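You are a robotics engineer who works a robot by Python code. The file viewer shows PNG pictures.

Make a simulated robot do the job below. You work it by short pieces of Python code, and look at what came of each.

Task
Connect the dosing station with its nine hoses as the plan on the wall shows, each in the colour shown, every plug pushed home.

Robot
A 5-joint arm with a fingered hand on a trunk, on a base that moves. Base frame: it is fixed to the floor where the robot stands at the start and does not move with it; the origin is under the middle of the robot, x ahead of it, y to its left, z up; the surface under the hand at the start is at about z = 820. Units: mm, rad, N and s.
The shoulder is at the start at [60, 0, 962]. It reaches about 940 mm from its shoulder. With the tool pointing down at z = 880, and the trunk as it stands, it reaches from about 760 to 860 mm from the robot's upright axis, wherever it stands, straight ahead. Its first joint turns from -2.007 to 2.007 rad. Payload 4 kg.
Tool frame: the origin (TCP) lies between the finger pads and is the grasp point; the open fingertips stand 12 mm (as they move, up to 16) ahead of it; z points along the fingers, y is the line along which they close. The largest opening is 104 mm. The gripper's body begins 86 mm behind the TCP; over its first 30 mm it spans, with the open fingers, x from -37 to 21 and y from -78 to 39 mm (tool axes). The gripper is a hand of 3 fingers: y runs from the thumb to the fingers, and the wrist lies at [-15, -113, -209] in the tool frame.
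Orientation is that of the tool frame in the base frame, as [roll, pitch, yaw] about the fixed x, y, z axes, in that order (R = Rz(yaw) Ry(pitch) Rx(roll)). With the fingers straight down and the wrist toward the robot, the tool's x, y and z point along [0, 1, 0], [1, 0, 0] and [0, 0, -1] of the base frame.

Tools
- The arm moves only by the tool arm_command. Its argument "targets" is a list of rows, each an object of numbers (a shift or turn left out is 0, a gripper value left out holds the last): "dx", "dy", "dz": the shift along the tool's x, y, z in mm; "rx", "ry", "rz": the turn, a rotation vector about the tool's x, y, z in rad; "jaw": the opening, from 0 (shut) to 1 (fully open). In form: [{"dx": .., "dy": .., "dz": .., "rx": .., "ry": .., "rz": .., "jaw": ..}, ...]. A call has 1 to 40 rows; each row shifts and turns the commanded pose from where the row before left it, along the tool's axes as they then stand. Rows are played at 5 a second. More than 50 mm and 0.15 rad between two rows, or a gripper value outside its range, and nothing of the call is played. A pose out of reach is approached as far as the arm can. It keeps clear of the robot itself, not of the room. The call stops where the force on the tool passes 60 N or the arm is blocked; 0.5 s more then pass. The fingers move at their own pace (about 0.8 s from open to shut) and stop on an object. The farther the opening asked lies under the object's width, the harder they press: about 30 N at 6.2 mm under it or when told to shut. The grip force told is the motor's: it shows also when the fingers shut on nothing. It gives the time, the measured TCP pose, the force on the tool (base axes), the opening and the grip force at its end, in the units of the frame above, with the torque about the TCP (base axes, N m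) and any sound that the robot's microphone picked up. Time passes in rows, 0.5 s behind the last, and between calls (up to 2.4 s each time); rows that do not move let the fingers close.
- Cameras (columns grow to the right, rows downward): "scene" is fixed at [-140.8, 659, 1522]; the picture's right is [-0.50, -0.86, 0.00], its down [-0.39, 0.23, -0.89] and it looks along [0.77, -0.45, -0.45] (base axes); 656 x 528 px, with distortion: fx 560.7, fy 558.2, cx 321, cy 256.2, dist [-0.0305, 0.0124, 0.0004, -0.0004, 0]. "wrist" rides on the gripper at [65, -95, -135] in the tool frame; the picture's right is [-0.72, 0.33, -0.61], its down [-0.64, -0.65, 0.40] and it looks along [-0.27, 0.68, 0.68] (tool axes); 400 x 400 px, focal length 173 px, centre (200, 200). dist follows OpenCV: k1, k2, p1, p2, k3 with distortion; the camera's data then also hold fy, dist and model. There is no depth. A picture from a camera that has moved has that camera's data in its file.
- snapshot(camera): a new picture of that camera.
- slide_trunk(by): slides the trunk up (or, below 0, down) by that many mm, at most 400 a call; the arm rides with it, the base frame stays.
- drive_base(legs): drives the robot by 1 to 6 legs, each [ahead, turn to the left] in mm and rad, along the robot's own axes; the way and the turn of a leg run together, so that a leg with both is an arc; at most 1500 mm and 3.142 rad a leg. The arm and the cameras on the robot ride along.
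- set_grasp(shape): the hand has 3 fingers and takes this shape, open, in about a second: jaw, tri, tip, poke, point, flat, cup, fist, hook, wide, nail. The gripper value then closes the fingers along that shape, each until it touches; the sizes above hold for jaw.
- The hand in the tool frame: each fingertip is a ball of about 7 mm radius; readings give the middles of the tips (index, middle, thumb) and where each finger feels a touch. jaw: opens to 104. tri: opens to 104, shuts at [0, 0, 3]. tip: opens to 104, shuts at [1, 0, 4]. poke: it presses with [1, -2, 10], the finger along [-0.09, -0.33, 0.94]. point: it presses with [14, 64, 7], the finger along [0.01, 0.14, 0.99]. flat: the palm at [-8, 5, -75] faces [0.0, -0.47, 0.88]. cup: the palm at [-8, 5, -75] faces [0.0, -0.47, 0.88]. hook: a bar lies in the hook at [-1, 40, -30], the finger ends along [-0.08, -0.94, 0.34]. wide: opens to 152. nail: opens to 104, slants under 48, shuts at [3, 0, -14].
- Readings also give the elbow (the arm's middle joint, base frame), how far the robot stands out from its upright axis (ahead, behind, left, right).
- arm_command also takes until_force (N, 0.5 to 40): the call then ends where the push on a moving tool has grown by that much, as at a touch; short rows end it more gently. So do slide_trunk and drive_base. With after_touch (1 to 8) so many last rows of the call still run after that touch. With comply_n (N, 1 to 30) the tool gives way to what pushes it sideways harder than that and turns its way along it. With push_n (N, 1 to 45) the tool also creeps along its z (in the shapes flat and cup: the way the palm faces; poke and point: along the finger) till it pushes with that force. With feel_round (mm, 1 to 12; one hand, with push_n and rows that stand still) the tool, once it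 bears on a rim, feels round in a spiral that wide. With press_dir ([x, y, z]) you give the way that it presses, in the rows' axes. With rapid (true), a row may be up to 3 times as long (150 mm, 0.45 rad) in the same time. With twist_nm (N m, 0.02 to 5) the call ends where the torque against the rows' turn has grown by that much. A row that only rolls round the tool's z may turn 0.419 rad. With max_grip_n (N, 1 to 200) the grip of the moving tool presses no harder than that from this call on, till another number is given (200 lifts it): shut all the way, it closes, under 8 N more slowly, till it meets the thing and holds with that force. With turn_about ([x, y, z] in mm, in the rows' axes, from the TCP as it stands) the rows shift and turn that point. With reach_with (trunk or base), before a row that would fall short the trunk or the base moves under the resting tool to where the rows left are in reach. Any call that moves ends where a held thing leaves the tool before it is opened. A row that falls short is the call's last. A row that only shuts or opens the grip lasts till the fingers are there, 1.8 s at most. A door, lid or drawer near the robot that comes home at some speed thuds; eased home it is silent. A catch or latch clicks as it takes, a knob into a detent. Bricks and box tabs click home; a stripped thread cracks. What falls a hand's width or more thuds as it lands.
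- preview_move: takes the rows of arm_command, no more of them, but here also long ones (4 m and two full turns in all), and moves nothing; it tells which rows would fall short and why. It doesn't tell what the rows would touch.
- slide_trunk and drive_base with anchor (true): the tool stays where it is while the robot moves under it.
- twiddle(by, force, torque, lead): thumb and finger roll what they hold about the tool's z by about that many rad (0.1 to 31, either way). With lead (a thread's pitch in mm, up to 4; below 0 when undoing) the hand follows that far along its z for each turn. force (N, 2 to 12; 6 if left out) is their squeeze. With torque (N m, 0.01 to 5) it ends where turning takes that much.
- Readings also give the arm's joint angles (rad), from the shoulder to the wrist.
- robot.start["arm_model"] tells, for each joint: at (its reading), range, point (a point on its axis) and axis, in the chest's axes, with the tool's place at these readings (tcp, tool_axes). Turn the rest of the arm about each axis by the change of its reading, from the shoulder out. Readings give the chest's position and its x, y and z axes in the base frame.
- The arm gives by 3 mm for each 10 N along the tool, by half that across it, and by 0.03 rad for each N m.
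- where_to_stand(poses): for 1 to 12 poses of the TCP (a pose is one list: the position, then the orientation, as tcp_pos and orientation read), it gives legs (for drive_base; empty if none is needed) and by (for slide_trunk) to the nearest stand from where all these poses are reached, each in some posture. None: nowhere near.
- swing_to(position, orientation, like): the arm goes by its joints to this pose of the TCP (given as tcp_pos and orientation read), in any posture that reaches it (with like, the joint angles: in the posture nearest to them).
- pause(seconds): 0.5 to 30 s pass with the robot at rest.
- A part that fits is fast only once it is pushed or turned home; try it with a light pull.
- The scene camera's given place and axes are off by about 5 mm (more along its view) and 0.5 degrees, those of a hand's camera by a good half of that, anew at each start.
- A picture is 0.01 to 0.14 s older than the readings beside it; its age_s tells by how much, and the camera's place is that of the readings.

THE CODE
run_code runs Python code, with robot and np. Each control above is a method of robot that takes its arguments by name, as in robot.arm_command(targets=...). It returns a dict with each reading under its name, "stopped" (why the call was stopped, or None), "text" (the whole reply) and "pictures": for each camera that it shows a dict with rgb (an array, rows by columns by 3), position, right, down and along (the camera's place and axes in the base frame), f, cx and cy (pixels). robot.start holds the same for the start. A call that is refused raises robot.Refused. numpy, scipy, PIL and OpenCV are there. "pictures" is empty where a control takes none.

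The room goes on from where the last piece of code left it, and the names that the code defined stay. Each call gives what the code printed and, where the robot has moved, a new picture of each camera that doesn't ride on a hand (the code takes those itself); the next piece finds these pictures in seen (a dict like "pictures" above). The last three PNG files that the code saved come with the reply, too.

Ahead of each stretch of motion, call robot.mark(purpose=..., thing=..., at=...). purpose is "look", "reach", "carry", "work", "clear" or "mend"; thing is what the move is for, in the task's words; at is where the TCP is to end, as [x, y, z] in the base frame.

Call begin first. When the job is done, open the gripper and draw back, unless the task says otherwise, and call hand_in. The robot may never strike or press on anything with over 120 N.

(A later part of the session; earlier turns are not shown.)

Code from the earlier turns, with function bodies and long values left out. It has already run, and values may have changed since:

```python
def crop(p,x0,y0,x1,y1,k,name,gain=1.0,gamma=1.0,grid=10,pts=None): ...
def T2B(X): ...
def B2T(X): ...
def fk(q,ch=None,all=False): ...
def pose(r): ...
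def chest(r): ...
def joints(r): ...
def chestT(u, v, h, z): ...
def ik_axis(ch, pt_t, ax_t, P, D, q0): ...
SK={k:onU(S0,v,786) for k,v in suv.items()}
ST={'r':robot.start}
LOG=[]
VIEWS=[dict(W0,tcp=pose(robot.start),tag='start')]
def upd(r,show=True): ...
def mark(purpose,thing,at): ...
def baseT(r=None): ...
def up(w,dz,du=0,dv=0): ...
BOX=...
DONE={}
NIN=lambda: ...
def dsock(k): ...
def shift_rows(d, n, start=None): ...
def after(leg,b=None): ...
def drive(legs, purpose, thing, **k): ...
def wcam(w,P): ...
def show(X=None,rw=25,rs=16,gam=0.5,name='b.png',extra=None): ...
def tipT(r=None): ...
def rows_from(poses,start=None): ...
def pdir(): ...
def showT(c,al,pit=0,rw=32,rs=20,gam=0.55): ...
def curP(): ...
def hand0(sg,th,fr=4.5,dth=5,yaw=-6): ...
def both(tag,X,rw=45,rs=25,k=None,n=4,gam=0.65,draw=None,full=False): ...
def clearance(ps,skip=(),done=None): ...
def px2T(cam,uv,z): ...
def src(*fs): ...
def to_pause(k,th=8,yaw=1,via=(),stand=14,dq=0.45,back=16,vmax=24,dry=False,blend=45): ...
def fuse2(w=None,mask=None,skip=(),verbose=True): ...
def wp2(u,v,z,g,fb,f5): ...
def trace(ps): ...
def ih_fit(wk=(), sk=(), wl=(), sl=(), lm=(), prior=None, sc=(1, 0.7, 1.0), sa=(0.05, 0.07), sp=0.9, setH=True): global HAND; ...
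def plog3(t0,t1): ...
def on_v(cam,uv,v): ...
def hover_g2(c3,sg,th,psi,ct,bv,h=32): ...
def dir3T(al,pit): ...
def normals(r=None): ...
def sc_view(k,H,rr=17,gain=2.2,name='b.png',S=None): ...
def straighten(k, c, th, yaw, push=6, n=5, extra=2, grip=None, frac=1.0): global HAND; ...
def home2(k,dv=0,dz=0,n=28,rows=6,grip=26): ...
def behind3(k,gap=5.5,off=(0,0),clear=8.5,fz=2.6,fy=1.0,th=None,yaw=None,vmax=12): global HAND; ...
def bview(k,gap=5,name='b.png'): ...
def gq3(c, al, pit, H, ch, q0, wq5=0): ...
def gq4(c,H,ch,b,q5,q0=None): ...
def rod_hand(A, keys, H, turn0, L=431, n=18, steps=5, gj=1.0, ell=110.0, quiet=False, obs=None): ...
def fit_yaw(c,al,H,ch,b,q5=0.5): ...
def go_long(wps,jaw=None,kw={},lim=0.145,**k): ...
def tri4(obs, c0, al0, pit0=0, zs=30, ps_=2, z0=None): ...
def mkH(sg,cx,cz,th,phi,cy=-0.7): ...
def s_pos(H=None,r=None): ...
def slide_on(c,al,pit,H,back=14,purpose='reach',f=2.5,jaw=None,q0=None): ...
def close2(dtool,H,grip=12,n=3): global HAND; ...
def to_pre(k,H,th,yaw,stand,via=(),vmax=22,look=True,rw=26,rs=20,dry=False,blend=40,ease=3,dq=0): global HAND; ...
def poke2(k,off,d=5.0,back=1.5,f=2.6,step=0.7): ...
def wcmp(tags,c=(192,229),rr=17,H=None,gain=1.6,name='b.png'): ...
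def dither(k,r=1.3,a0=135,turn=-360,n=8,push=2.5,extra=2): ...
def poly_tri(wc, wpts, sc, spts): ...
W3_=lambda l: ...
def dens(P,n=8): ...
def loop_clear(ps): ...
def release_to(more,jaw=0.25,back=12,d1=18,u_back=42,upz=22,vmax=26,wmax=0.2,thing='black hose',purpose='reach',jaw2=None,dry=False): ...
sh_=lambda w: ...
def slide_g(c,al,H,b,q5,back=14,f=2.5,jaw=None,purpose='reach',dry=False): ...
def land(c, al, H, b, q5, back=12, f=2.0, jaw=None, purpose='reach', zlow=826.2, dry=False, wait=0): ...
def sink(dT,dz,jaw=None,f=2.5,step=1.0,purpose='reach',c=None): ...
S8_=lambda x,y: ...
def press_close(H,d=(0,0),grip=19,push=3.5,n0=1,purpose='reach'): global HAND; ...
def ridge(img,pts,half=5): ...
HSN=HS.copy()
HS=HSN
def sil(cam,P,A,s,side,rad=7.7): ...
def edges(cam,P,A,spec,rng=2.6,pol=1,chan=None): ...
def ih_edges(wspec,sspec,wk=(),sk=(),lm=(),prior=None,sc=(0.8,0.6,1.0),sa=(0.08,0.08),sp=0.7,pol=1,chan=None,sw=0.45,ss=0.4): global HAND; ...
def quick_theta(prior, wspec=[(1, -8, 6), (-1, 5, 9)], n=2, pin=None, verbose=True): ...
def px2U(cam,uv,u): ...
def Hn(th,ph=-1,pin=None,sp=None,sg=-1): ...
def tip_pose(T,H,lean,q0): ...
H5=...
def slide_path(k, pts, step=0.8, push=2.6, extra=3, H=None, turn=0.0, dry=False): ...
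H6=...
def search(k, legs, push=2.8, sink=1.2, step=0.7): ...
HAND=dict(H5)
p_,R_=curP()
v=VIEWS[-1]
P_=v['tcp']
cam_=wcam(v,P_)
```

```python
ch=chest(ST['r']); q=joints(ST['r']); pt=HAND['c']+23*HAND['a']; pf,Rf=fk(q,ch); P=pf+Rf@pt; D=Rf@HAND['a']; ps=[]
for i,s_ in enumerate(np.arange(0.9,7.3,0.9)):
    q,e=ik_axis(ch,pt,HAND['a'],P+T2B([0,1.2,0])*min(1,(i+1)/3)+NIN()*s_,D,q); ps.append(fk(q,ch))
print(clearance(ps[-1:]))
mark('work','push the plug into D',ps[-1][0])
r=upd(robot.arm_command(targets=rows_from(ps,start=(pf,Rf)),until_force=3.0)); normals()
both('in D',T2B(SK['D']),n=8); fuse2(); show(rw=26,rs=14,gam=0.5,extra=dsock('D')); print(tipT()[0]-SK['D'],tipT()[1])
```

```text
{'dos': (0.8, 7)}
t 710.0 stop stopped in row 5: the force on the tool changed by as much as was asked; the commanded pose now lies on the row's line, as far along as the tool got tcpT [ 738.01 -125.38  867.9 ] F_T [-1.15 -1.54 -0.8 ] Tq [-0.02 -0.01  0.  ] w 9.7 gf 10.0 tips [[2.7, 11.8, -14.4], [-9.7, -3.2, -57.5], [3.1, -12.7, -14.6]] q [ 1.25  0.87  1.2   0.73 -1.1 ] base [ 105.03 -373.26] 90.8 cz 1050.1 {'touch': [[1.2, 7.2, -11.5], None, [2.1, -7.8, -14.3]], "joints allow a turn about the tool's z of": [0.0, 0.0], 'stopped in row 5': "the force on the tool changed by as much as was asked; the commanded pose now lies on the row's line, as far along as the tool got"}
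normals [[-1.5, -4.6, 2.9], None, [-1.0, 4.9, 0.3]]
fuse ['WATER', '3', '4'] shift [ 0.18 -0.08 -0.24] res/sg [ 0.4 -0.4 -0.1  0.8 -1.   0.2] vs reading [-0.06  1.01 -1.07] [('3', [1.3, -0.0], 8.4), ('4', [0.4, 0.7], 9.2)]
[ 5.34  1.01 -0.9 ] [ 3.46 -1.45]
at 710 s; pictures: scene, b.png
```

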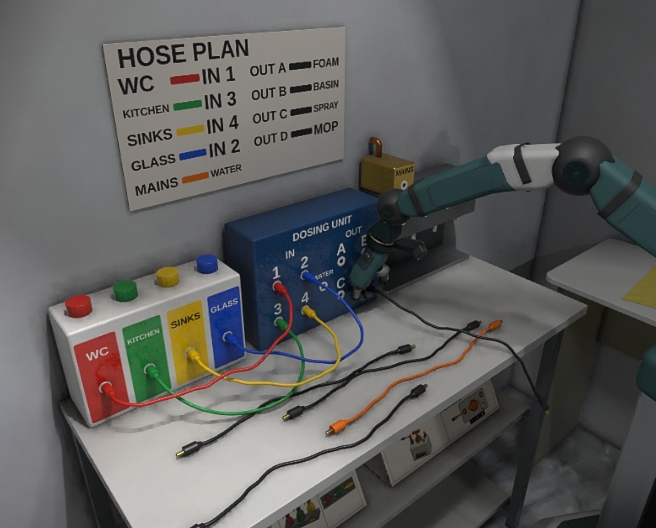

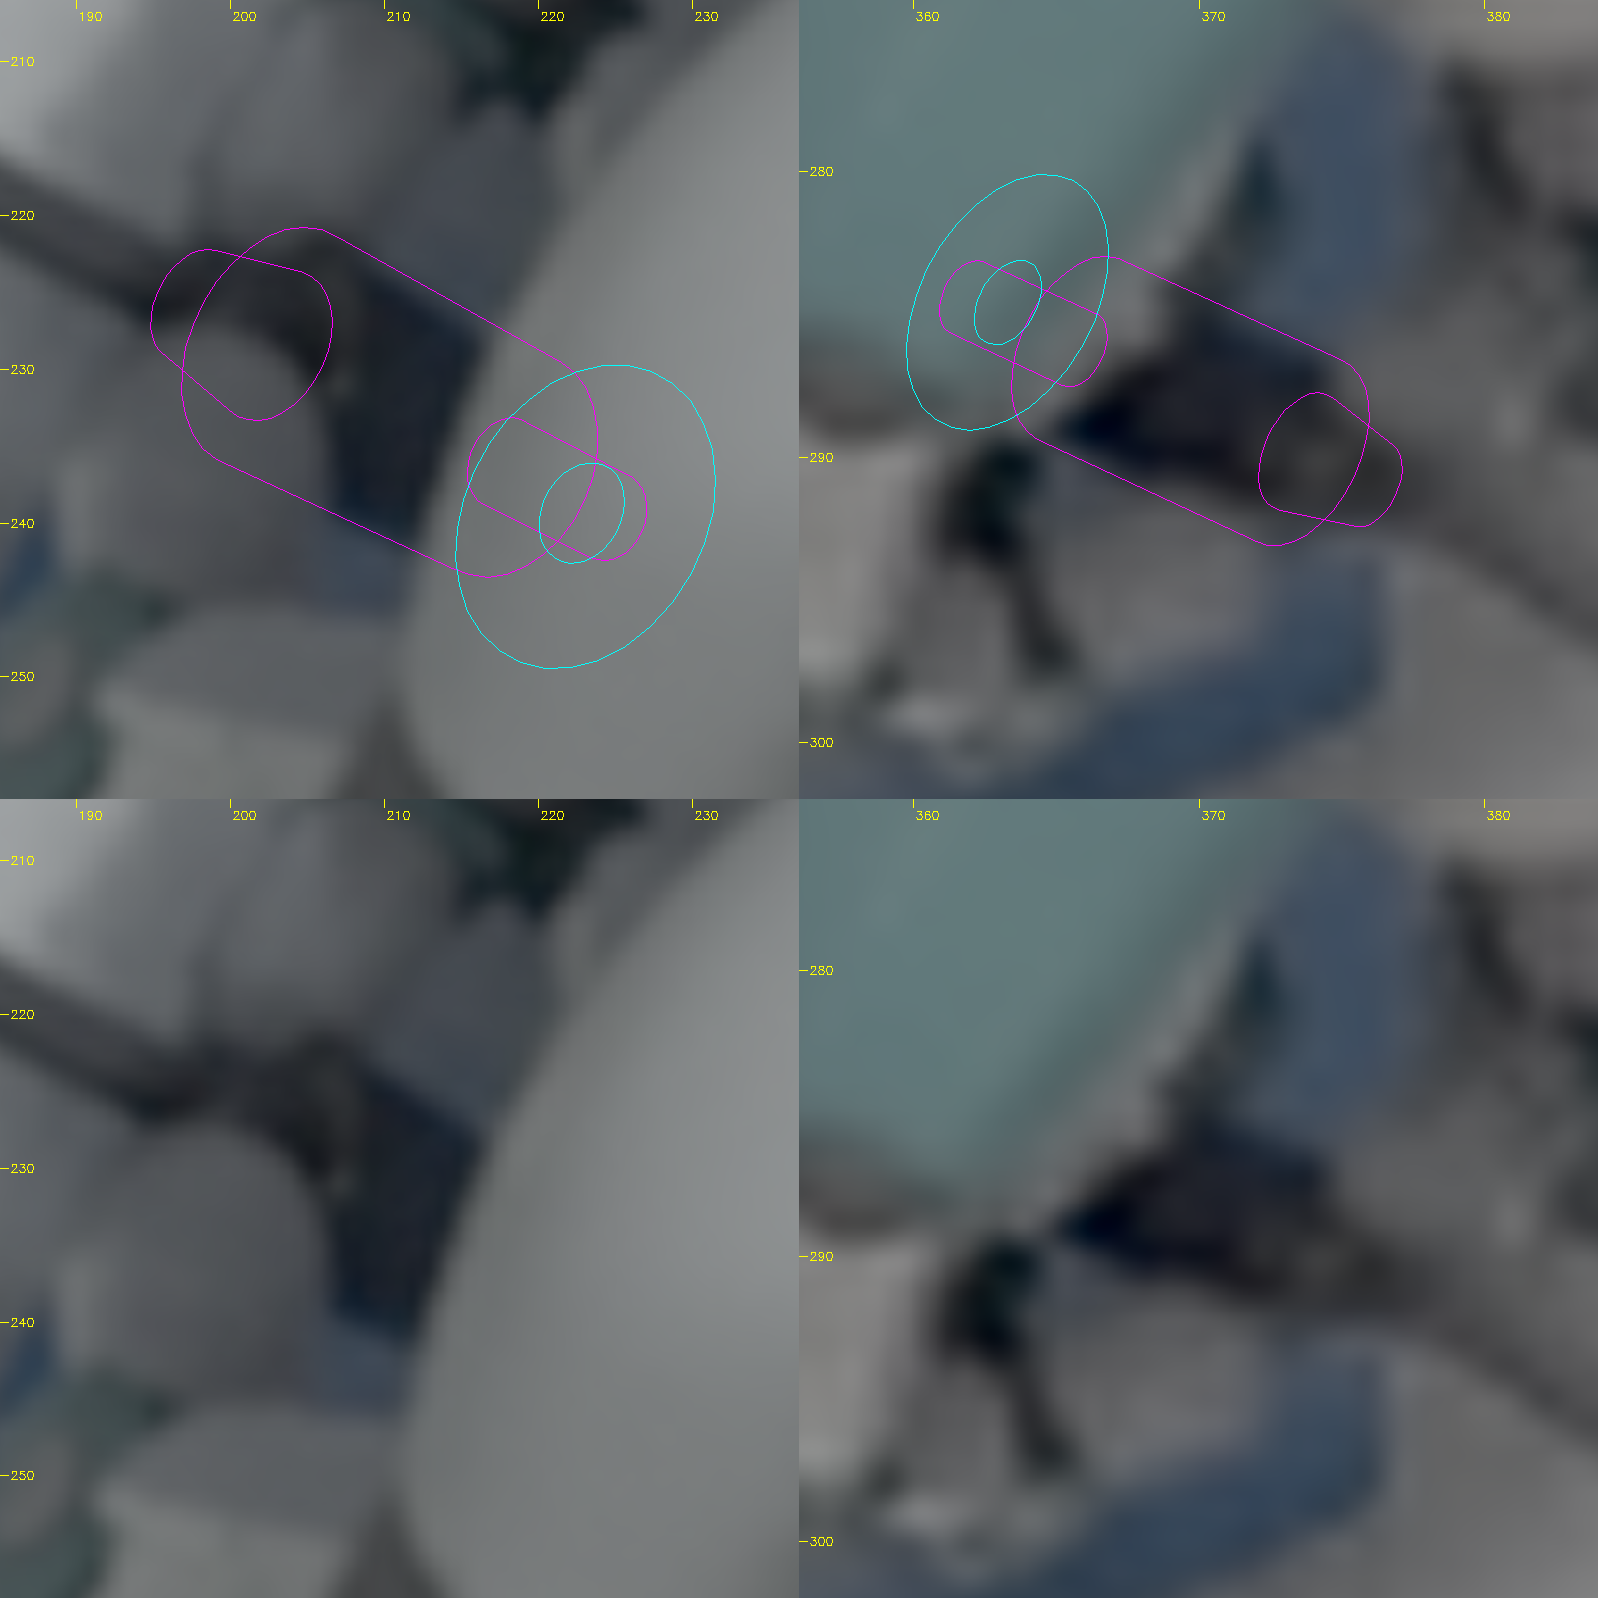

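```python
print(HSN.round(0)[:12])
p_,R_=curP(); cp_=H5['c']-12.5*H5['a']; print('pinch',B2T(p_+R_@cp_)-SK['D'],'NIN in tool',R_.T@NIN())
ch=chest(ST['r']); q=joints(ST['r']); pf,Rf=fk(q,ch); P=pf+Rf@cp_; a0_=R_.T@NIN(); a1_=hand0(-1,13,dth=0,yaw=11)['a']; ps=[]; D=Rf@a0_
for i in range(4):
    fr=(i+1)/4; a_=a0_+(a1_-a0_)*fr; a_/=np.linalg.norm(a_); q,e=ik_axis(ch,cp_,a_,P+T2B([0,0.3,0])*fr,D,q); ps.append(fk(q,ch))
print(a0_,a1_,clearance([(ps[-1][0]+NIN()*9,ps[-1][1])]),q)
```

```text
[[  3.  12. -14.   7.]
 [-10.   2. -34.   9.]
 [  5.  27. -26.   9.]
 [-12.  24. -38.  10.]
 [  8.  42. -42.  10.]
 [-13.  30. -55.  10.]
 [ 12.  30. -72.  12.]
 [-15.  30. -72.  13.]
 [  3. -14. -15.   8.]
 [  3. -38. -20.  10.]
 [  4. -36. -45.  12.]
 [  4. -25. -65.  19.]]
pinch [-33.08  -1.31   0.08] NIN in tool [-0.94  0.28  0.18]
[-0.94  0.28  0.18] [-0.96  0.19  0.22] {'dos': (2.0, 3)} [ 1.25  0.88  1.19  0.76 -1.2 ]
at 710 s; pictures: none, as the robot has not moved
```

```python
a1_=hand0(-1,13,dth=0,yaw=10)['a']; q=joints(ST['r']); ps=[]
for i in range(4):
    fr=(i+1)/4; a_=a0_+(a1_-a0_)*fr; a_/=np.linalg.norm(a_); q,e=ik_axis(ch,cp_,a_,P+T2B([0,0.3,0])*fr,D,q); ps.append(fk(q,ch))
mark('work','push the plug into D',ps[-1][0]+NIN()*3)
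r=upd(robot.arm_command(targets=rows_from(ps,start=(pf,Rf))+[{}]*2,push_n=7,press_dir=pdir())); normals(); print(r.get('heard'))
HAND=dict(c=cp_+13.5*a1_,a=a1_)
bview('D',gap=5.7); p_,R_=curP(); print('pinch',B2T(p_+R_@cp_)-SK['D'])
```

```text
t 711.6 stop None tcpT [ 741.91 -124.37  867.3 ] F_T [-3.08 -0.94  0.4 ] Tq [ 0.   -0.06  0.02] w 9.0 gf 9.8 tips [[4.1, 10.8, -13.8], [-8.3, -3.2, -59.0], [5.2, -12.9, -15.7]] q [ 1.25  0.9   1.15  0.79 -1.21] base [ 105.03 -373.26] 90.8 cz 1050.1 {'mean force': [-3.34, -2.25, -0.63], 'touch': [[2.0, 5.3, -12.2], None, [2.8, -9.2, -14.6]], "joints allow a turn about the tool's z of": [0.0, 0.0]}
normals [[-2.1, -5.5, 1.6], None, [-2.4, 3.7, 1.1]]
None
fuse ['WATER', 'GLASS', '3', '4'] shift [-0.22 -0.17 -0.12] res/sg [ 0.2 -0.3  0.8 -0.4 -0.5  0.7 -1.   0.3] vs reading [-1.    0.02 -0.84] [('GLASS', [-0.8, -0.1], 17.2), ('3', [0.3, 0.3], 8.5), ('4', [-0.1, 0.8], 9.3)]
pinch [-30.45  -1.16  -0.45]
at 712 s; pictures: scene, b.png
```

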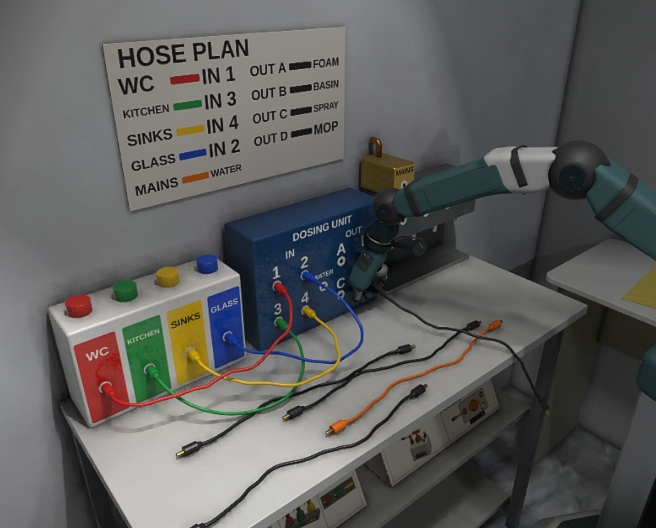

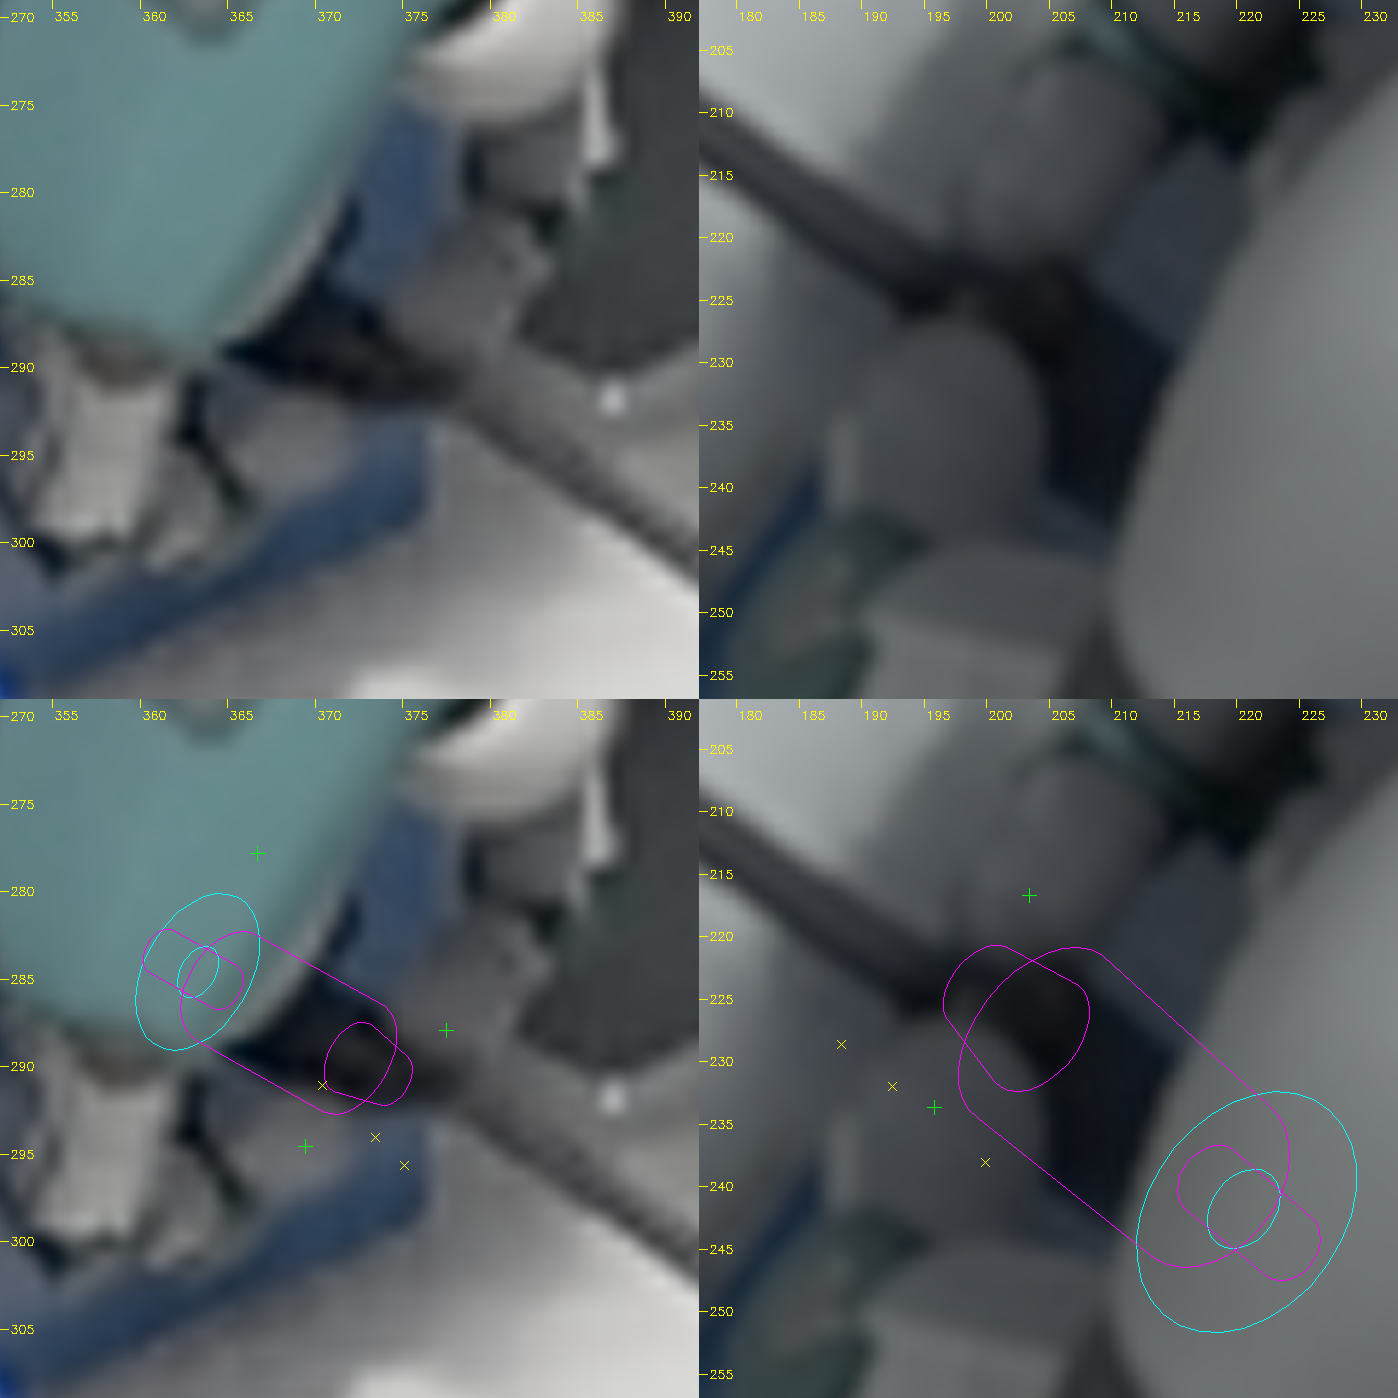

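```python
p_,R_=curP(); r=ST['r']
for nm,t in zip(('index','mid','thumb'),r['fingertips']): print(nm,B2T(p_+R_@np.array(t))-SK['D'])
for t in r['touch']:
    if t: print('touch',B2T(p_+R_@np.array(t))-SK['D'])
print(B2T(R_.T).round(2))
# compare with earlier pushes home in jaw shape
for i,r_ in enumerate(LOG):
    if r_.get('heard') and 'snap' in str(r_.get('heard')).lower()+'' or (r_.get('heard') and 'click' in str(r_.get('heard')).lower()):
        print(i,r_['t'],r_['heard'],B2T(r_['force']),r_['width'],r_['gripper_force'],r_['fingertips'],r_.get('touch'))
```

```text
index [-31.04   9.72  -9.04]
mid [-31.37  20.82  38.6 ]
thumb [-36.71  -9.45   3.87]
touch [-29.65   4.11  -7.08]
touch [-33.51  -6.97   1.81]
[[-0.96  0.04 -0.28]
 [ 0.18  0.85 -0.49]
 [ 0.22 -0.52 -0.83]]
10 41.6 snap [-22.8    2.42   0.6 ] 7.6 24.8 [[4.1, 9.2, 3.0], [-10.7, 12.4, 4.1], [-3.5, -10.3, 1.1]] [[2.8, 6.8, 4.0], [-9.8, 8.2, 6.0], [-3.4, -6.7, 3.9]]
73 194.9 snap [-26.39  -4.42   0.3 ] 0.1 5.3 [[6.1, 7.2, 4.9], [-10.8, 6.6, 5.4], [-5.2, -11.1, 4.4]] [[6.4, 4.0, 6.4], None, [-0.8, -5.4, 6.2]]
96 241.8 snap [-26.9    4.67  -0.2 ] 0.0 20.1 [[6.6, 7.5, 4.9], [-11.1, 9.0, 2.7], [1.9, -8.8, 4.2]] [None, [-13.4, 5.8, 4.6], [-2.9, -5.5, 5.1]]
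121 305.6 snap [-31.3   -6.08   0.5 ] 0.1 20.2 [[2.5, 9.9, 4.5], [-14.6, 5.6, 6.2], [-5.3, -7.4, 4.3]] [[6.3, 7.8, 4.4], None, [-2.1, -2.9, 5.1]]
137 345.2 snap [-28.56   7.05  -0.1 ] 0.1 19.6 [[7.2, 2.4, 4.2], [-11.2, 11.1, 4.5], [3.1, -8.0, 4.7]] [None, [-10.8, 7.2, 4.6], [-1.6, -5.1, 4.5]]
176 446.7 snap [-14.99  -2.03   0.9 ] 0.0 4.9 [[5.9, 10.1, 4.0], [-13.0, 4.1, 5.4], [0.6, -0.1, 1.0]] [None, [-9.1, 3.7, 12.7], None]
209 528.0 snap [-29.92   0.89  -0.1 ] 0.0 21.8 [[4.4, 8.7, 4.4], [-12.4, 2.6, 4.9], [-5.2, -7.0, 1.9]] [[6.5, 6.2, 4.2], None, [-1.4, -4.1, 2.1]]
225 565.8 snap [-24.48   4.6    0.2 ] 0.0 22.0 [[5.9, 8.1, 5.2], [-11.8, 11.5, 4.8], [3.8, -5.4, 4.3]] [None, [-11.8, 7.9, 4.7], [-1.4, -4.4, 4.0]]
at 712 s; pictures: none, as the robot has not moved
```

```python
ch=chest(ST['r']); q0=joints(ST['r']); pf,Rf=fk(q0,ch); cp_=np.array([3.0,-1.5,-13.8]); P=pf+Rf@cp_; p_,R_=curP(); a0_=R_.T@NIN(); D=Rf@a0_; o_=p_-pf
print(BOX['dos'],SK['D'])
for th_,yw_ in((13,10),(15,8),(16,5),(18,5),(16,2)):
    a_=hand0(-1,th_,dth=0,yaw=yw_)['a']; q,e=ik_axis(ch,cp_,a_,P+NIN()*11,D,q0); pp=fk(q,ch); X=B2T(pp[0]+o_+HS[:,:3]@pp[1].T)
    print(th_,yw_,q.round(2),clearance([(pp[0]+o_,pp[1])]),(SK['D'][0]-X[:8,0]-HS[:8,3]).round(1))
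```

```text
([767, -169, 820], [890, 171, 1080]) [ 766.95 -117.5   880.46]
13 10 [ 1.26  0.94  1.09  0.82 -1.22] {'dos': (-2.4, 3)} [11.9  3.5 11.7 -2.5 14.4 -0.8 24.9 -2. ]
15 8 [ 1.26  0.93  1.11  0.8  -1.27] {'dos': (-0.7, 3)} [12.4  4.3 13.1 -0.7 16.8  1.8 28.   1.1]
16 5 [ 1.25  0.94  1.09  0.82 -1.32] {'dos': (1.1, 3)} [13.1  4.9 14.8  1.  19.6  4.1 30.7  3.8]
18 5 [ 1.25  0.91  1.14  0.77 -1.34] {'dos': (2.0, 3)} [13.1  5.7 15.1  2.  20.5  5.6 32.5  5.9]
16 2 [ 1.25  0.96  1.04  0.88 -1.36] {'dos': (2.4, 3)} [13.8  5.  16.3  2.3 21.9  5.7 32.4  5.4]
at 712 s; pictures: none, as the robot has not moved
```

```python
a1_=hand0(-1,17,dth=0,yaw=4)['a']; q=q0; ps=[]
for i in range(3):
    fr=(i+1)/3; a_=a0_+(a1_-a0_)*fr; a_/=np.linalg.norm(a_); q,e=ik_axis(ch,cp_,a_,P-NIN()*0.8*fr,D,q); ps.append(fk(q,ch))
mark('work','push the plug home in D',ps[-1][0]+NIN()*8)
r=upd(robot.arm_command(targets=rows_from(ps,start=(pf,Rf)),max_grip_n=14)); normals()
HAND=dict(c=cp_+14*a1_,a=a1_)
bview('D',gap=6.5); p_,R_=curP()
for nm,t in zip(('index','mid','thumb'),r['fingertips']): print(nm,B2T(p_+R_@np.array(t))-SK['D'])
for t in r['touch']:
    if t: print('touch',B2T(p_+R_@np.array(t))-SK['D'])
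```

```text
t 712.5 stop None tcpT [ 742.6  -124.47  868.6 ] F_T [-2.53 -2.64 -0.1 ] Tq [ 0.06 -0.08 -0.05] w 8.7 gf 14.1 tips [[2.9, 11.2, -12.9], [-8.3, -3.2, -59.0], [5.2, -12.9, -15.7]] q [ 1.25  0.89  1.17  0.78 -1.34] base [ 105.03 -373.26] 90.8 cz 1050.1 {'touch': [[1.3, 5.7, -12.1], None, [2.4, -8.1, -13.0]], "joints allow a turn about the tool's z of": [0.0, 0.0]}
normals [[-1.6, -5.5, 0.8], None, [-2.8, 4.8, 2.7]]
fuse ['GLASS', '3', '4'] shift [ 0.07 -0.61 -0.43] res/sg [ 1.4  0.1 -0.7  0.5 -1.  -0.1] vs reading [-0.43 -0.15 -1.13] [('GLASS', [2.0, -0.8], 15.5), ('3', [1.4, 0.3], 8.6), ('4', [0.6, 0.9], 9.2)]
index [-30.41   8.84  -9.26]
mid [-34.09  21.51  38.53]
thumb [-35.25 -10.4    4.89]
touch [-29.07   3.89  -6.58]
touch [-31.43  -7.48   1.02]
at 712 s; pictures: scene, b.png
```

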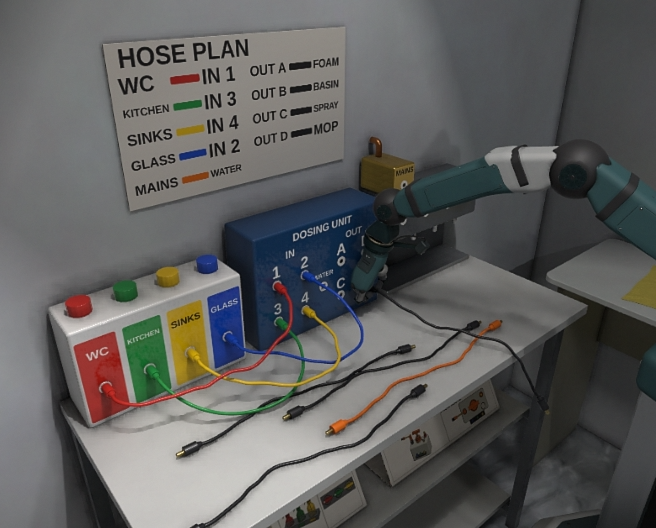

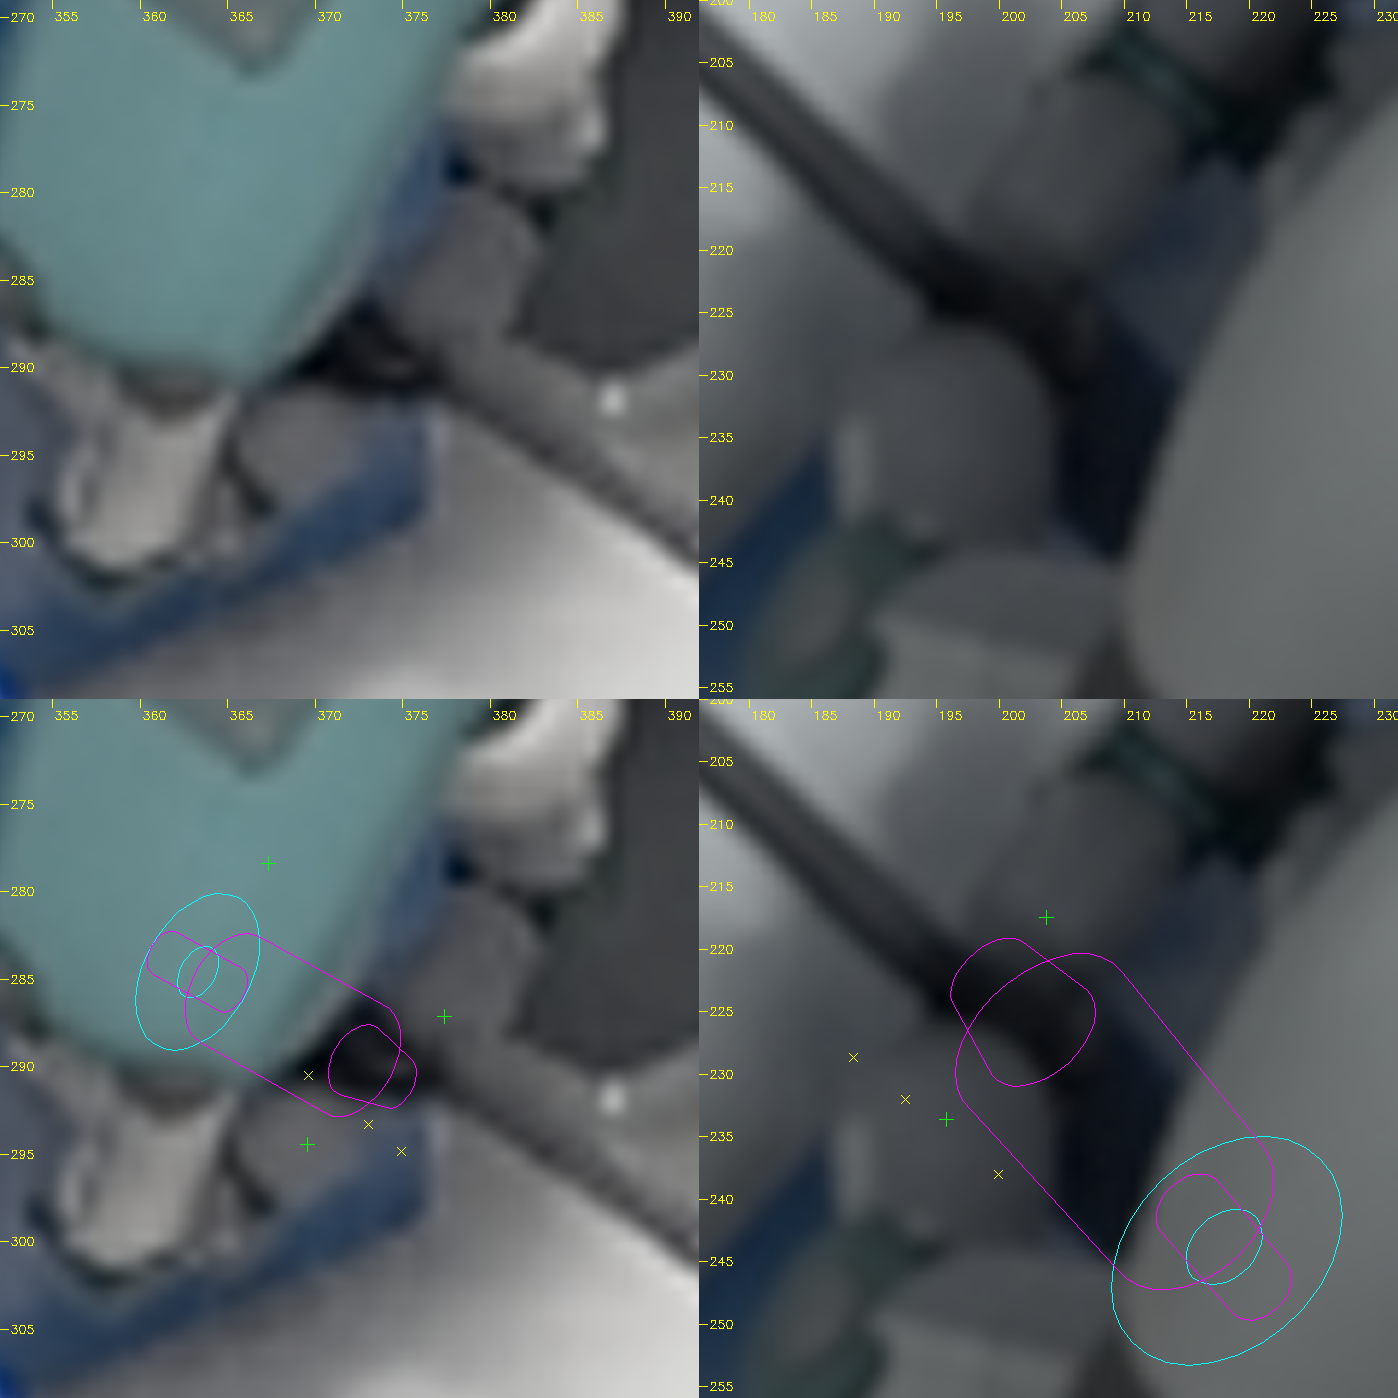

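```python
rows=shift_rows(T2B([0,1.6,0.3]),3)+[{}]*5
mark('work','push the plug home in D',pose(ST['r'])[0]+NIN()*8)
r=upd(robot.arm_command(targets=rows,push_n=28,press_dir=pdir(),max_grip_n=22)); print('HEARD',r.get('heard')); normals()
bview('D',gap=0); p_,R_=curP()
for nm,t in zip(('index','mid','thumb'),r['fingertips']): print(nm,B2T(p_+R_@np.array(t))-SK['D'])
for t in r['touch']:
    if t: print('touch',B2T(p_+R_@np.array(t))-SK['D'])
```

```text
t 714.3 stop None tcpT [ 751.63 -121.01  867.  ] F_T [-25.22  -5.4   -0.4 ] Tq [ 0.06 -0.2   0.13] w 8.6 gf 21.6 tips [[3.2, 9.5, -14.4], [-8.3, -3.2, -59.0], [7.9, -11.5, -16.8]] q [ 1.25  0.94  1.08  0.83 -1.35] base [ 105.03 -373.26] 91.0 cz 1050.3 {'mean force': [-17.43, -6.15, -0.9], 'touch': [[1.1, 6.8, -10.6], None, [4.7, -9.0, -14.2]], "joints allow a turn about the tool's z of": [0.0, 0.0], 'heard': 'snap'}
HEARD snap
normals [[-2.1, -2.7, 3.8], None, [-3.2, 2.5, 2.6]]
fuse ['WATER', 'B', 'GLASS', '3', '4'] shift [-0.27  0.15 -0.84] res/sg [ 0.1  1.1 -0.2 -0.5  1.4 -1.4 -0.1  0.2 -1.2  0.1] vs reading [-0.14 -0.39 -0.74] [('GLASS', [-3.1, 0.3], 15.3), ('3', [-0.8, 0.7], 8.3), ('4', [-0.7, 1.5], 9.1)]
index [-22.    11.34  -8.49]
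mid [-24.65  24.89  37.25]
thumb [-28.59  -5.68   3.16]
touch [-19.09   7.27  -9.55]
touch [-24.61  -4.61   0.64]
at 714 s; pictures: scene, b.png
```

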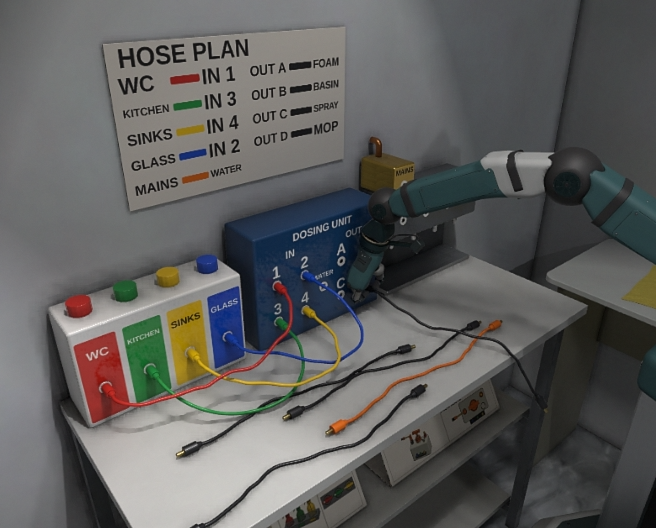

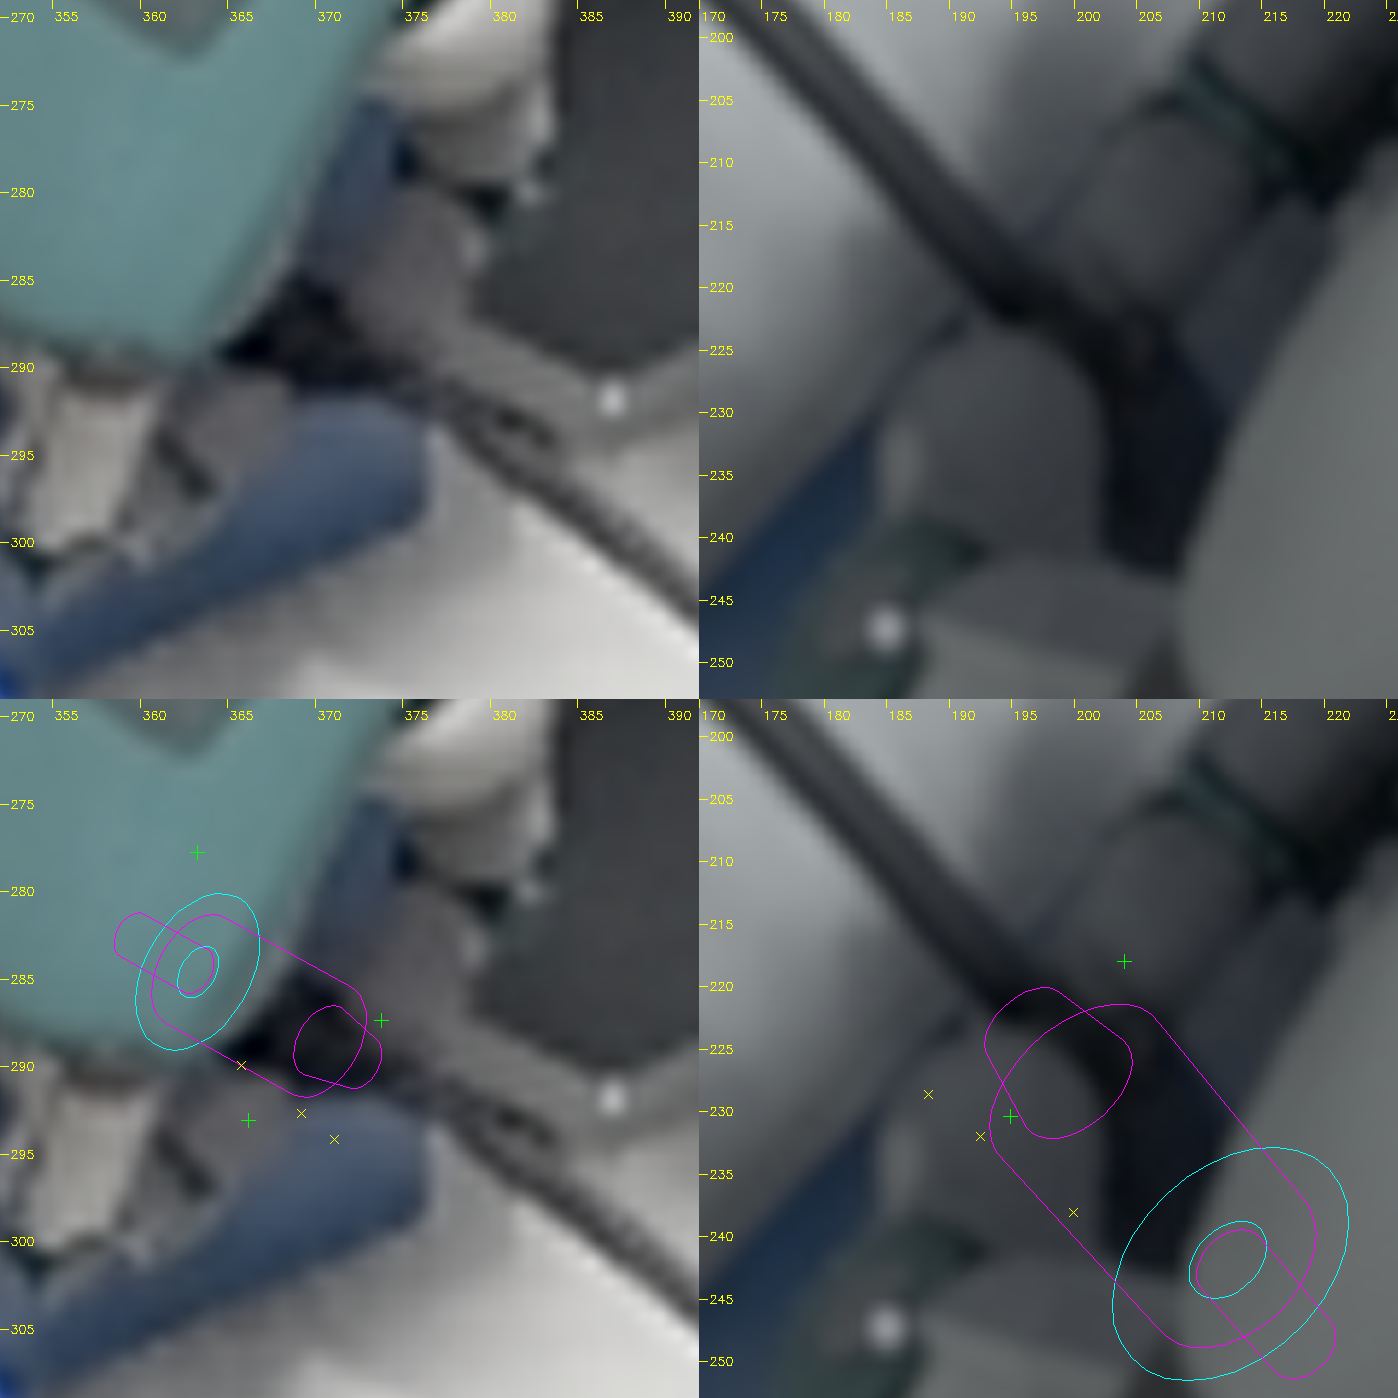

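```python
DONE['D']='black'
crop(ST['S'],350,230,610,450,5,'a.png',gamma=0.7,grid=20)
crop(ST['W'],0,0,400,400,2.5,'b.png',gamma=0.7,grid=50)
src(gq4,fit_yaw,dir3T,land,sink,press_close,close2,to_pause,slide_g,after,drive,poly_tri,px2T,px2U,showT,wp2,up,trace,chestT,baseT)
```

```text
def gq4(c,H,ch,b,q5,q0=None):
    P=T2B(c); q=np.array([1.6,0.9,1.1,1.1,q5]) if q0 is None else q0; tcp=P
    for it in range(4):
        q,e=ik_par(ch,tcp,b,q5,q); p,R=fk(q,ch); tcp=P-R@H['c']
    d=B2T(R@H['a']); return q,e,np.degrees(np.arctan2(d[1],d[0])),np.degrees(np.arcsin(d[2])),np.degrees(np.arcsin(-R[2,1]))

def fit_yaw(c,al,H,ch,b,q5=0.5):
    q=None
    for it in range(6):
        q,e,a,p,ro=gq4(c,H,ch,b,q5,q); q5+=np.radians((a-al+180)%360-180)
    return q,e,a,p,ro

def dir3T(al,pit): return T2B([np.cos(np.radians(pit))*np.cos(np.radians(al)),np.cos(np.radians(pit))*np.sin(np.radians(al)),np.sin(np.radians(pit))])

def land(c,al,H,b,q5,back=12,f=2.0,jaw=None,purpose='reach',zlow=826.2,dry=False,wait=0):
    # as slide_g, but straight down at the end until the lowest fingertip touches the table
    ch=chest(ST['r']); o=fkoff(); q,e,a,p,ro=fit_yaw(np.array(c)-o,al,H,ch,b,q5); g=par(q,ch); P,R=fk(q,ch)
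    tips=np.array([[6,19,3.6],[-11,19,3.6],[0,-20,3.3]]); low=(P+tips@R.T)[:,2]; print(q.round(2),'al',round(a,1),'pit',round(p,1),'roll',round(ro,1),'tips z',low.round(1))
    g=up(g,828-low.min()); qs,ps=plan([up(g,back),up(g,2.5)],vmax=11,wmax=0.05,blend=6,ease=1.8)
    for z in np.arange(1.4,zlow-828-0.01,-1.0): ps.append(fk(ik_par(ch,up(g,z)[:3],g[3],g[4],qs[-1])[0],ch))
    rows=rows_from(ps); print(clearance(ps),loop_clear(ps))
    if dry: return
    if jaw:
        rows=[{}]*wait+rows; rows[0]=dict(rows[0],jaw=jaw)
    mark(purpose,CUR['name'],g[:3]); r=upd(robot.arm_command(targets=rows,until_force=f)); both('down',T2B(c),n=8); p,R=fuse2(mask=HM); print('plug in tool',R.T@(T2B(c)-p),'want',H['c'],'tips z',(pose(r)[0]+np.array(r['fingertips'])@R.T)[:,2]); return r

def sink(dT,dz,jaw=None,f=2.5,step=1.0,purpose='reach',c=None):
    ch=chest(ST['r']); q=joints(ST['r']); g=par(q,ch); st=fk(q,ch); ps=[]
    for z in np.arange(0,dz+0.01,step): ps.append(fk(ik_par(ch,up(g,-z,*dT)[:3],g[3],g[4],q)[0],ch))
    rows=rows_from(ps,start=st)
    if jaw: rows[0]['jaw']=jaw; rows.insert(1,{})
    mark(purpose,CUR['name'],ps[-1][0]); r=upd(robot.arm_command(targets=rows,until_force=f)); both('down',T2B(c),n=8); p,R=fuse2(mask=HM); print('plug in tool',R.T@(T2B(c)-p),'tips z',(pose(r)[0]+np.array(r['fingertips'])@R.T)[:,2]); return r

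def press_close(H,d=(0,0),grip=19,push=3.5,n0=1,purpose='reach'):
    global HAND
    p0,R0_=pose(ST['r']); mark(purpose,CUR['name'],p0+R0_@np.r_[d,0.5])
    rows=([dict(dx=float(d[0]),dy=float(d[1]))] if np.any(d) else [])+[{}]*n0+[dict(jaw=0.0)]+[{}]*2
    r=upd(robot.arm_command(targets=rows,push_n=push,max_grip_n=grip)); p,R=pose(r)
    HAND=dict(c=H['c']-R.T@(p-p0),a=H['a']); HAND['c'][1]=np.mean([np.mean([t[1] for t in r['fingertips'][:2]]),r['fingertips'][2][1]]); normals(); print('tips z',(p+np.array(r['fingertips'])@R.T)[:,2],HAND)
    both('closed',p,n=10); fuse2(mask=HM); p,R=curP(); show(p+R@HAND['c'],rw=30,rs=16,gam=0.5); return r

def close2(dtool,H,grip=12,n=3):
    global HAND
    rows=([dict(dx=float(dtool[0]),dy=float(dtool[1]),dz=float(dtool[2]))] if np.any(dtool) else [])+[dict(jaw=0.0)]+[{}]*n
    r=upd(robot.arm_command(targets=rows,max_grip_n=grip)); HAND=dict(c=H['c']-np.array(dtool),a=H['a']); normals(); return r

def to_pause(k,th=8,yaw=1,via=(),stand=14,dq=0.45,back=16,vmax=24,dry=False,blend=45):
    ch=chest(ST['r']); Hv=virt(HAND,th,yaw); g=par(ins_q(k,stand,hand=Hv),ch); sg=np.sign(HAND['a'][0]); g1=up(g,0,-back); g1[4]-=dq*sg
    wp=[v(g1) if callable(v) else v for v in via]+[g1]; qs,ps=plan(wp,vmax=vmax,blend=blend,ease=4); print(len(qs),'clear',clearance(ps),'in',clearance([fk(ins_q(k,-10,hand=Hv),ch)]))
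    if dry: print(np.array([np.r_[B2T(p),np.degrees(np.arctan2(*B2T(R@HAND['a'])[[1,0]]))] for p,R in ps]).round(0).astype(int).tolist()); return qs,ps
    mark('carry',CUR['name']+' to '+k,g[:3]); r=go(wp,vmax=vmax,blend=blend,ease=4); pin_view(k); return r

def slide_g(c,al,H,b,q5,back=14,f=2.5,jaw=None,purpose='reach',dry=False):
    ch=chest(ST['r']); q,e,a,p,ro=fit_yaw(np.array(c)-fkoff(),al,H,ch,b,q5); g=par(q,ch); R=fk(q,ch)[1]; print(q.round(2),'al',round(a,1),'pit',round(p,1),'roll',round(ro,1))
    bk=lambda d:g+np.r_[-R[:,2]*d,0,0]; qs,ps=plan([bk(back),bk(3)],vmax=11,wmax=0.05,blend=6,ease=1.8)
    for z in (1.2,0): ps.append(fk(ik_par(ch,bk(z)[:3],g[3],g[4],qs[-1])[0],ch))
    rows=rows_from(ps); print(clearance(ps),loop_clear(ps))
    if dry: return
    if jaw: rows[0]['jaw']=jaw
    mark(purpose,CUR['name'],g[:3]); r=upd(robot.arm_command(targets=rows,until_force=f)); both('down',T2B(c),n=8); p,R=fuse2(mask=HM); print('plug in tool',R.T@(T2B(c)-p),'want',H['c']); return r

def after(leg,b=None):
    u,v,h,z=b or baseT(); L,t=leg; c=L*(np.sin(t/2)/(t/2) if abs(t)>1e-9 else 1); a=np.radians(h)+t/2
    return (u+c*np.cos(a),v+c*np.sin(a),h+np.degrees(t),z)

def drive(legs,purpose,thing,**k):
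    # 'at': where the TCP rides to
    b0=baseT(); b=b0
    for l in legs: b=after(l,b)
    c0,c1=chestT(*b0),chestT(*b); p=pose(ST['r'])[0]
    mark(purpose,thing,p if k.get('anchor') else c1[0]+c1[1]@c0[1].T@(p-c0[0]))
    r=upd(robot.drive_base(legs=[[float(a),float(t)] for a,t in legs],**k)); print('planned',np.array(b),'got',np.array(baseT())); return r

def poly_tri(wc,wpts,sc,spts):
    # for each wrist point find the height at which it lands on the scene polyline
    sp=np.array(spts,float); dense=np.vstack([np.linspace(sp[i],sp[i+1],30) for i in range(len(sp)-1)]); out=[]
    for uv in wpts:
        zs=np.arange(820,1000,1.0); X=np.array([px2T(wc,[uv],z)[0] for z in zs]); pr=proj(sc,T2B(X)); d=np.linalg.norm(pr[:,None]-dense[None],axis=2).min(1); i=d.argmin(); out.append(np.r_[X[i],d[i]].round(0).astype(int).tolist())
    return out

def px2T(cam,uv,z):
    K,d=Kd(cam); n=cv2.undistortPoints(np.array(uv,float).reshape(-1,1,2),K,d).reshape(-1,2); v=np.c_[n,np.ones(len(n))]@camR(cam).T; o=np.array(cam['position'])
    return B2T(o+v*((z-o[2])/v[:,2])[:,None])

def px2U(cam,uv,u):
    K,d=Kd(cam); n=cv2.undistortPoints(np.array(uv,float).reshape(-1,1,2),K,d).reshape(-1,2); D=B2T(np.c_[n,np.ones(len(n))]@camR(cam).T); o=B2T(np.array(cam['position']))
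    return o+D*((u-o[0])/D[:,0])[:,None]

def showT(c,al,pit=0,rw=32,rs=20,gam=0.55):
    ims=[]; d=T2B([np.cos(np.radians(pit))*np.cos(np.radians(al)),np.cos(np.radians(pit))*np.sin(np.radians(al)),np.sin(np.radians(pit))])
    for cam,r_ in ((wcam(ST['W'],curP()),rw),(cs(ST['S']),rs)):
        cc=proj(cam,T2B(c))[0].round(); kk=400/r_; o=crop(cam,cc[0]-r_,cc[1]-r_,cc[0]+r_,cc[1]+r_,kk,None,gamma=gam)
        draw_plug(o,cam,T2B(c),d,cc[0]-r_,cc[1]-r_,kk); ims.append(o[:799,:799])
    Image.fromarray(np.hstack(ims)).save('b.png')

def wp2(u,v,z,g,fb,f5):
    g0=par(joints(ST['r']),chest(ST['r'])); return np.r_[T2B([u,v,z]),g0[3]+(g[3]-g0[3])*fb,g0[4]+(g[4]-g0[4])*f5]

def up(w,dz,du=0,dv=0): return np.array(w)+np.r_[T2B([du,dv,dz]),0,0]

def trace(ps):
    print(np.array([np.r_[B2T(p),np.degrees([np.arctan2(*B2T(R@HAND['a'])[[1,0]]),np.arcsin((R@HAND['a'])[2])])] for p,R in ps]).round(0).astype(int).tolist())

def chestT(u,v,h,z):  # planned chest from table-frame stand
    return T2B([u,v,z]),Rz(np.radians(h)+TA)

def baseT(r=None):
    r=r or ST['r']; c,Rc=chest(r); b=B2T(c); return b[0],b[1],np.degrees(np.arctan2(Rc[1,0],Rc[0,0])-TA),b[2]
at 714 s; pictures: a.png, b.png
```

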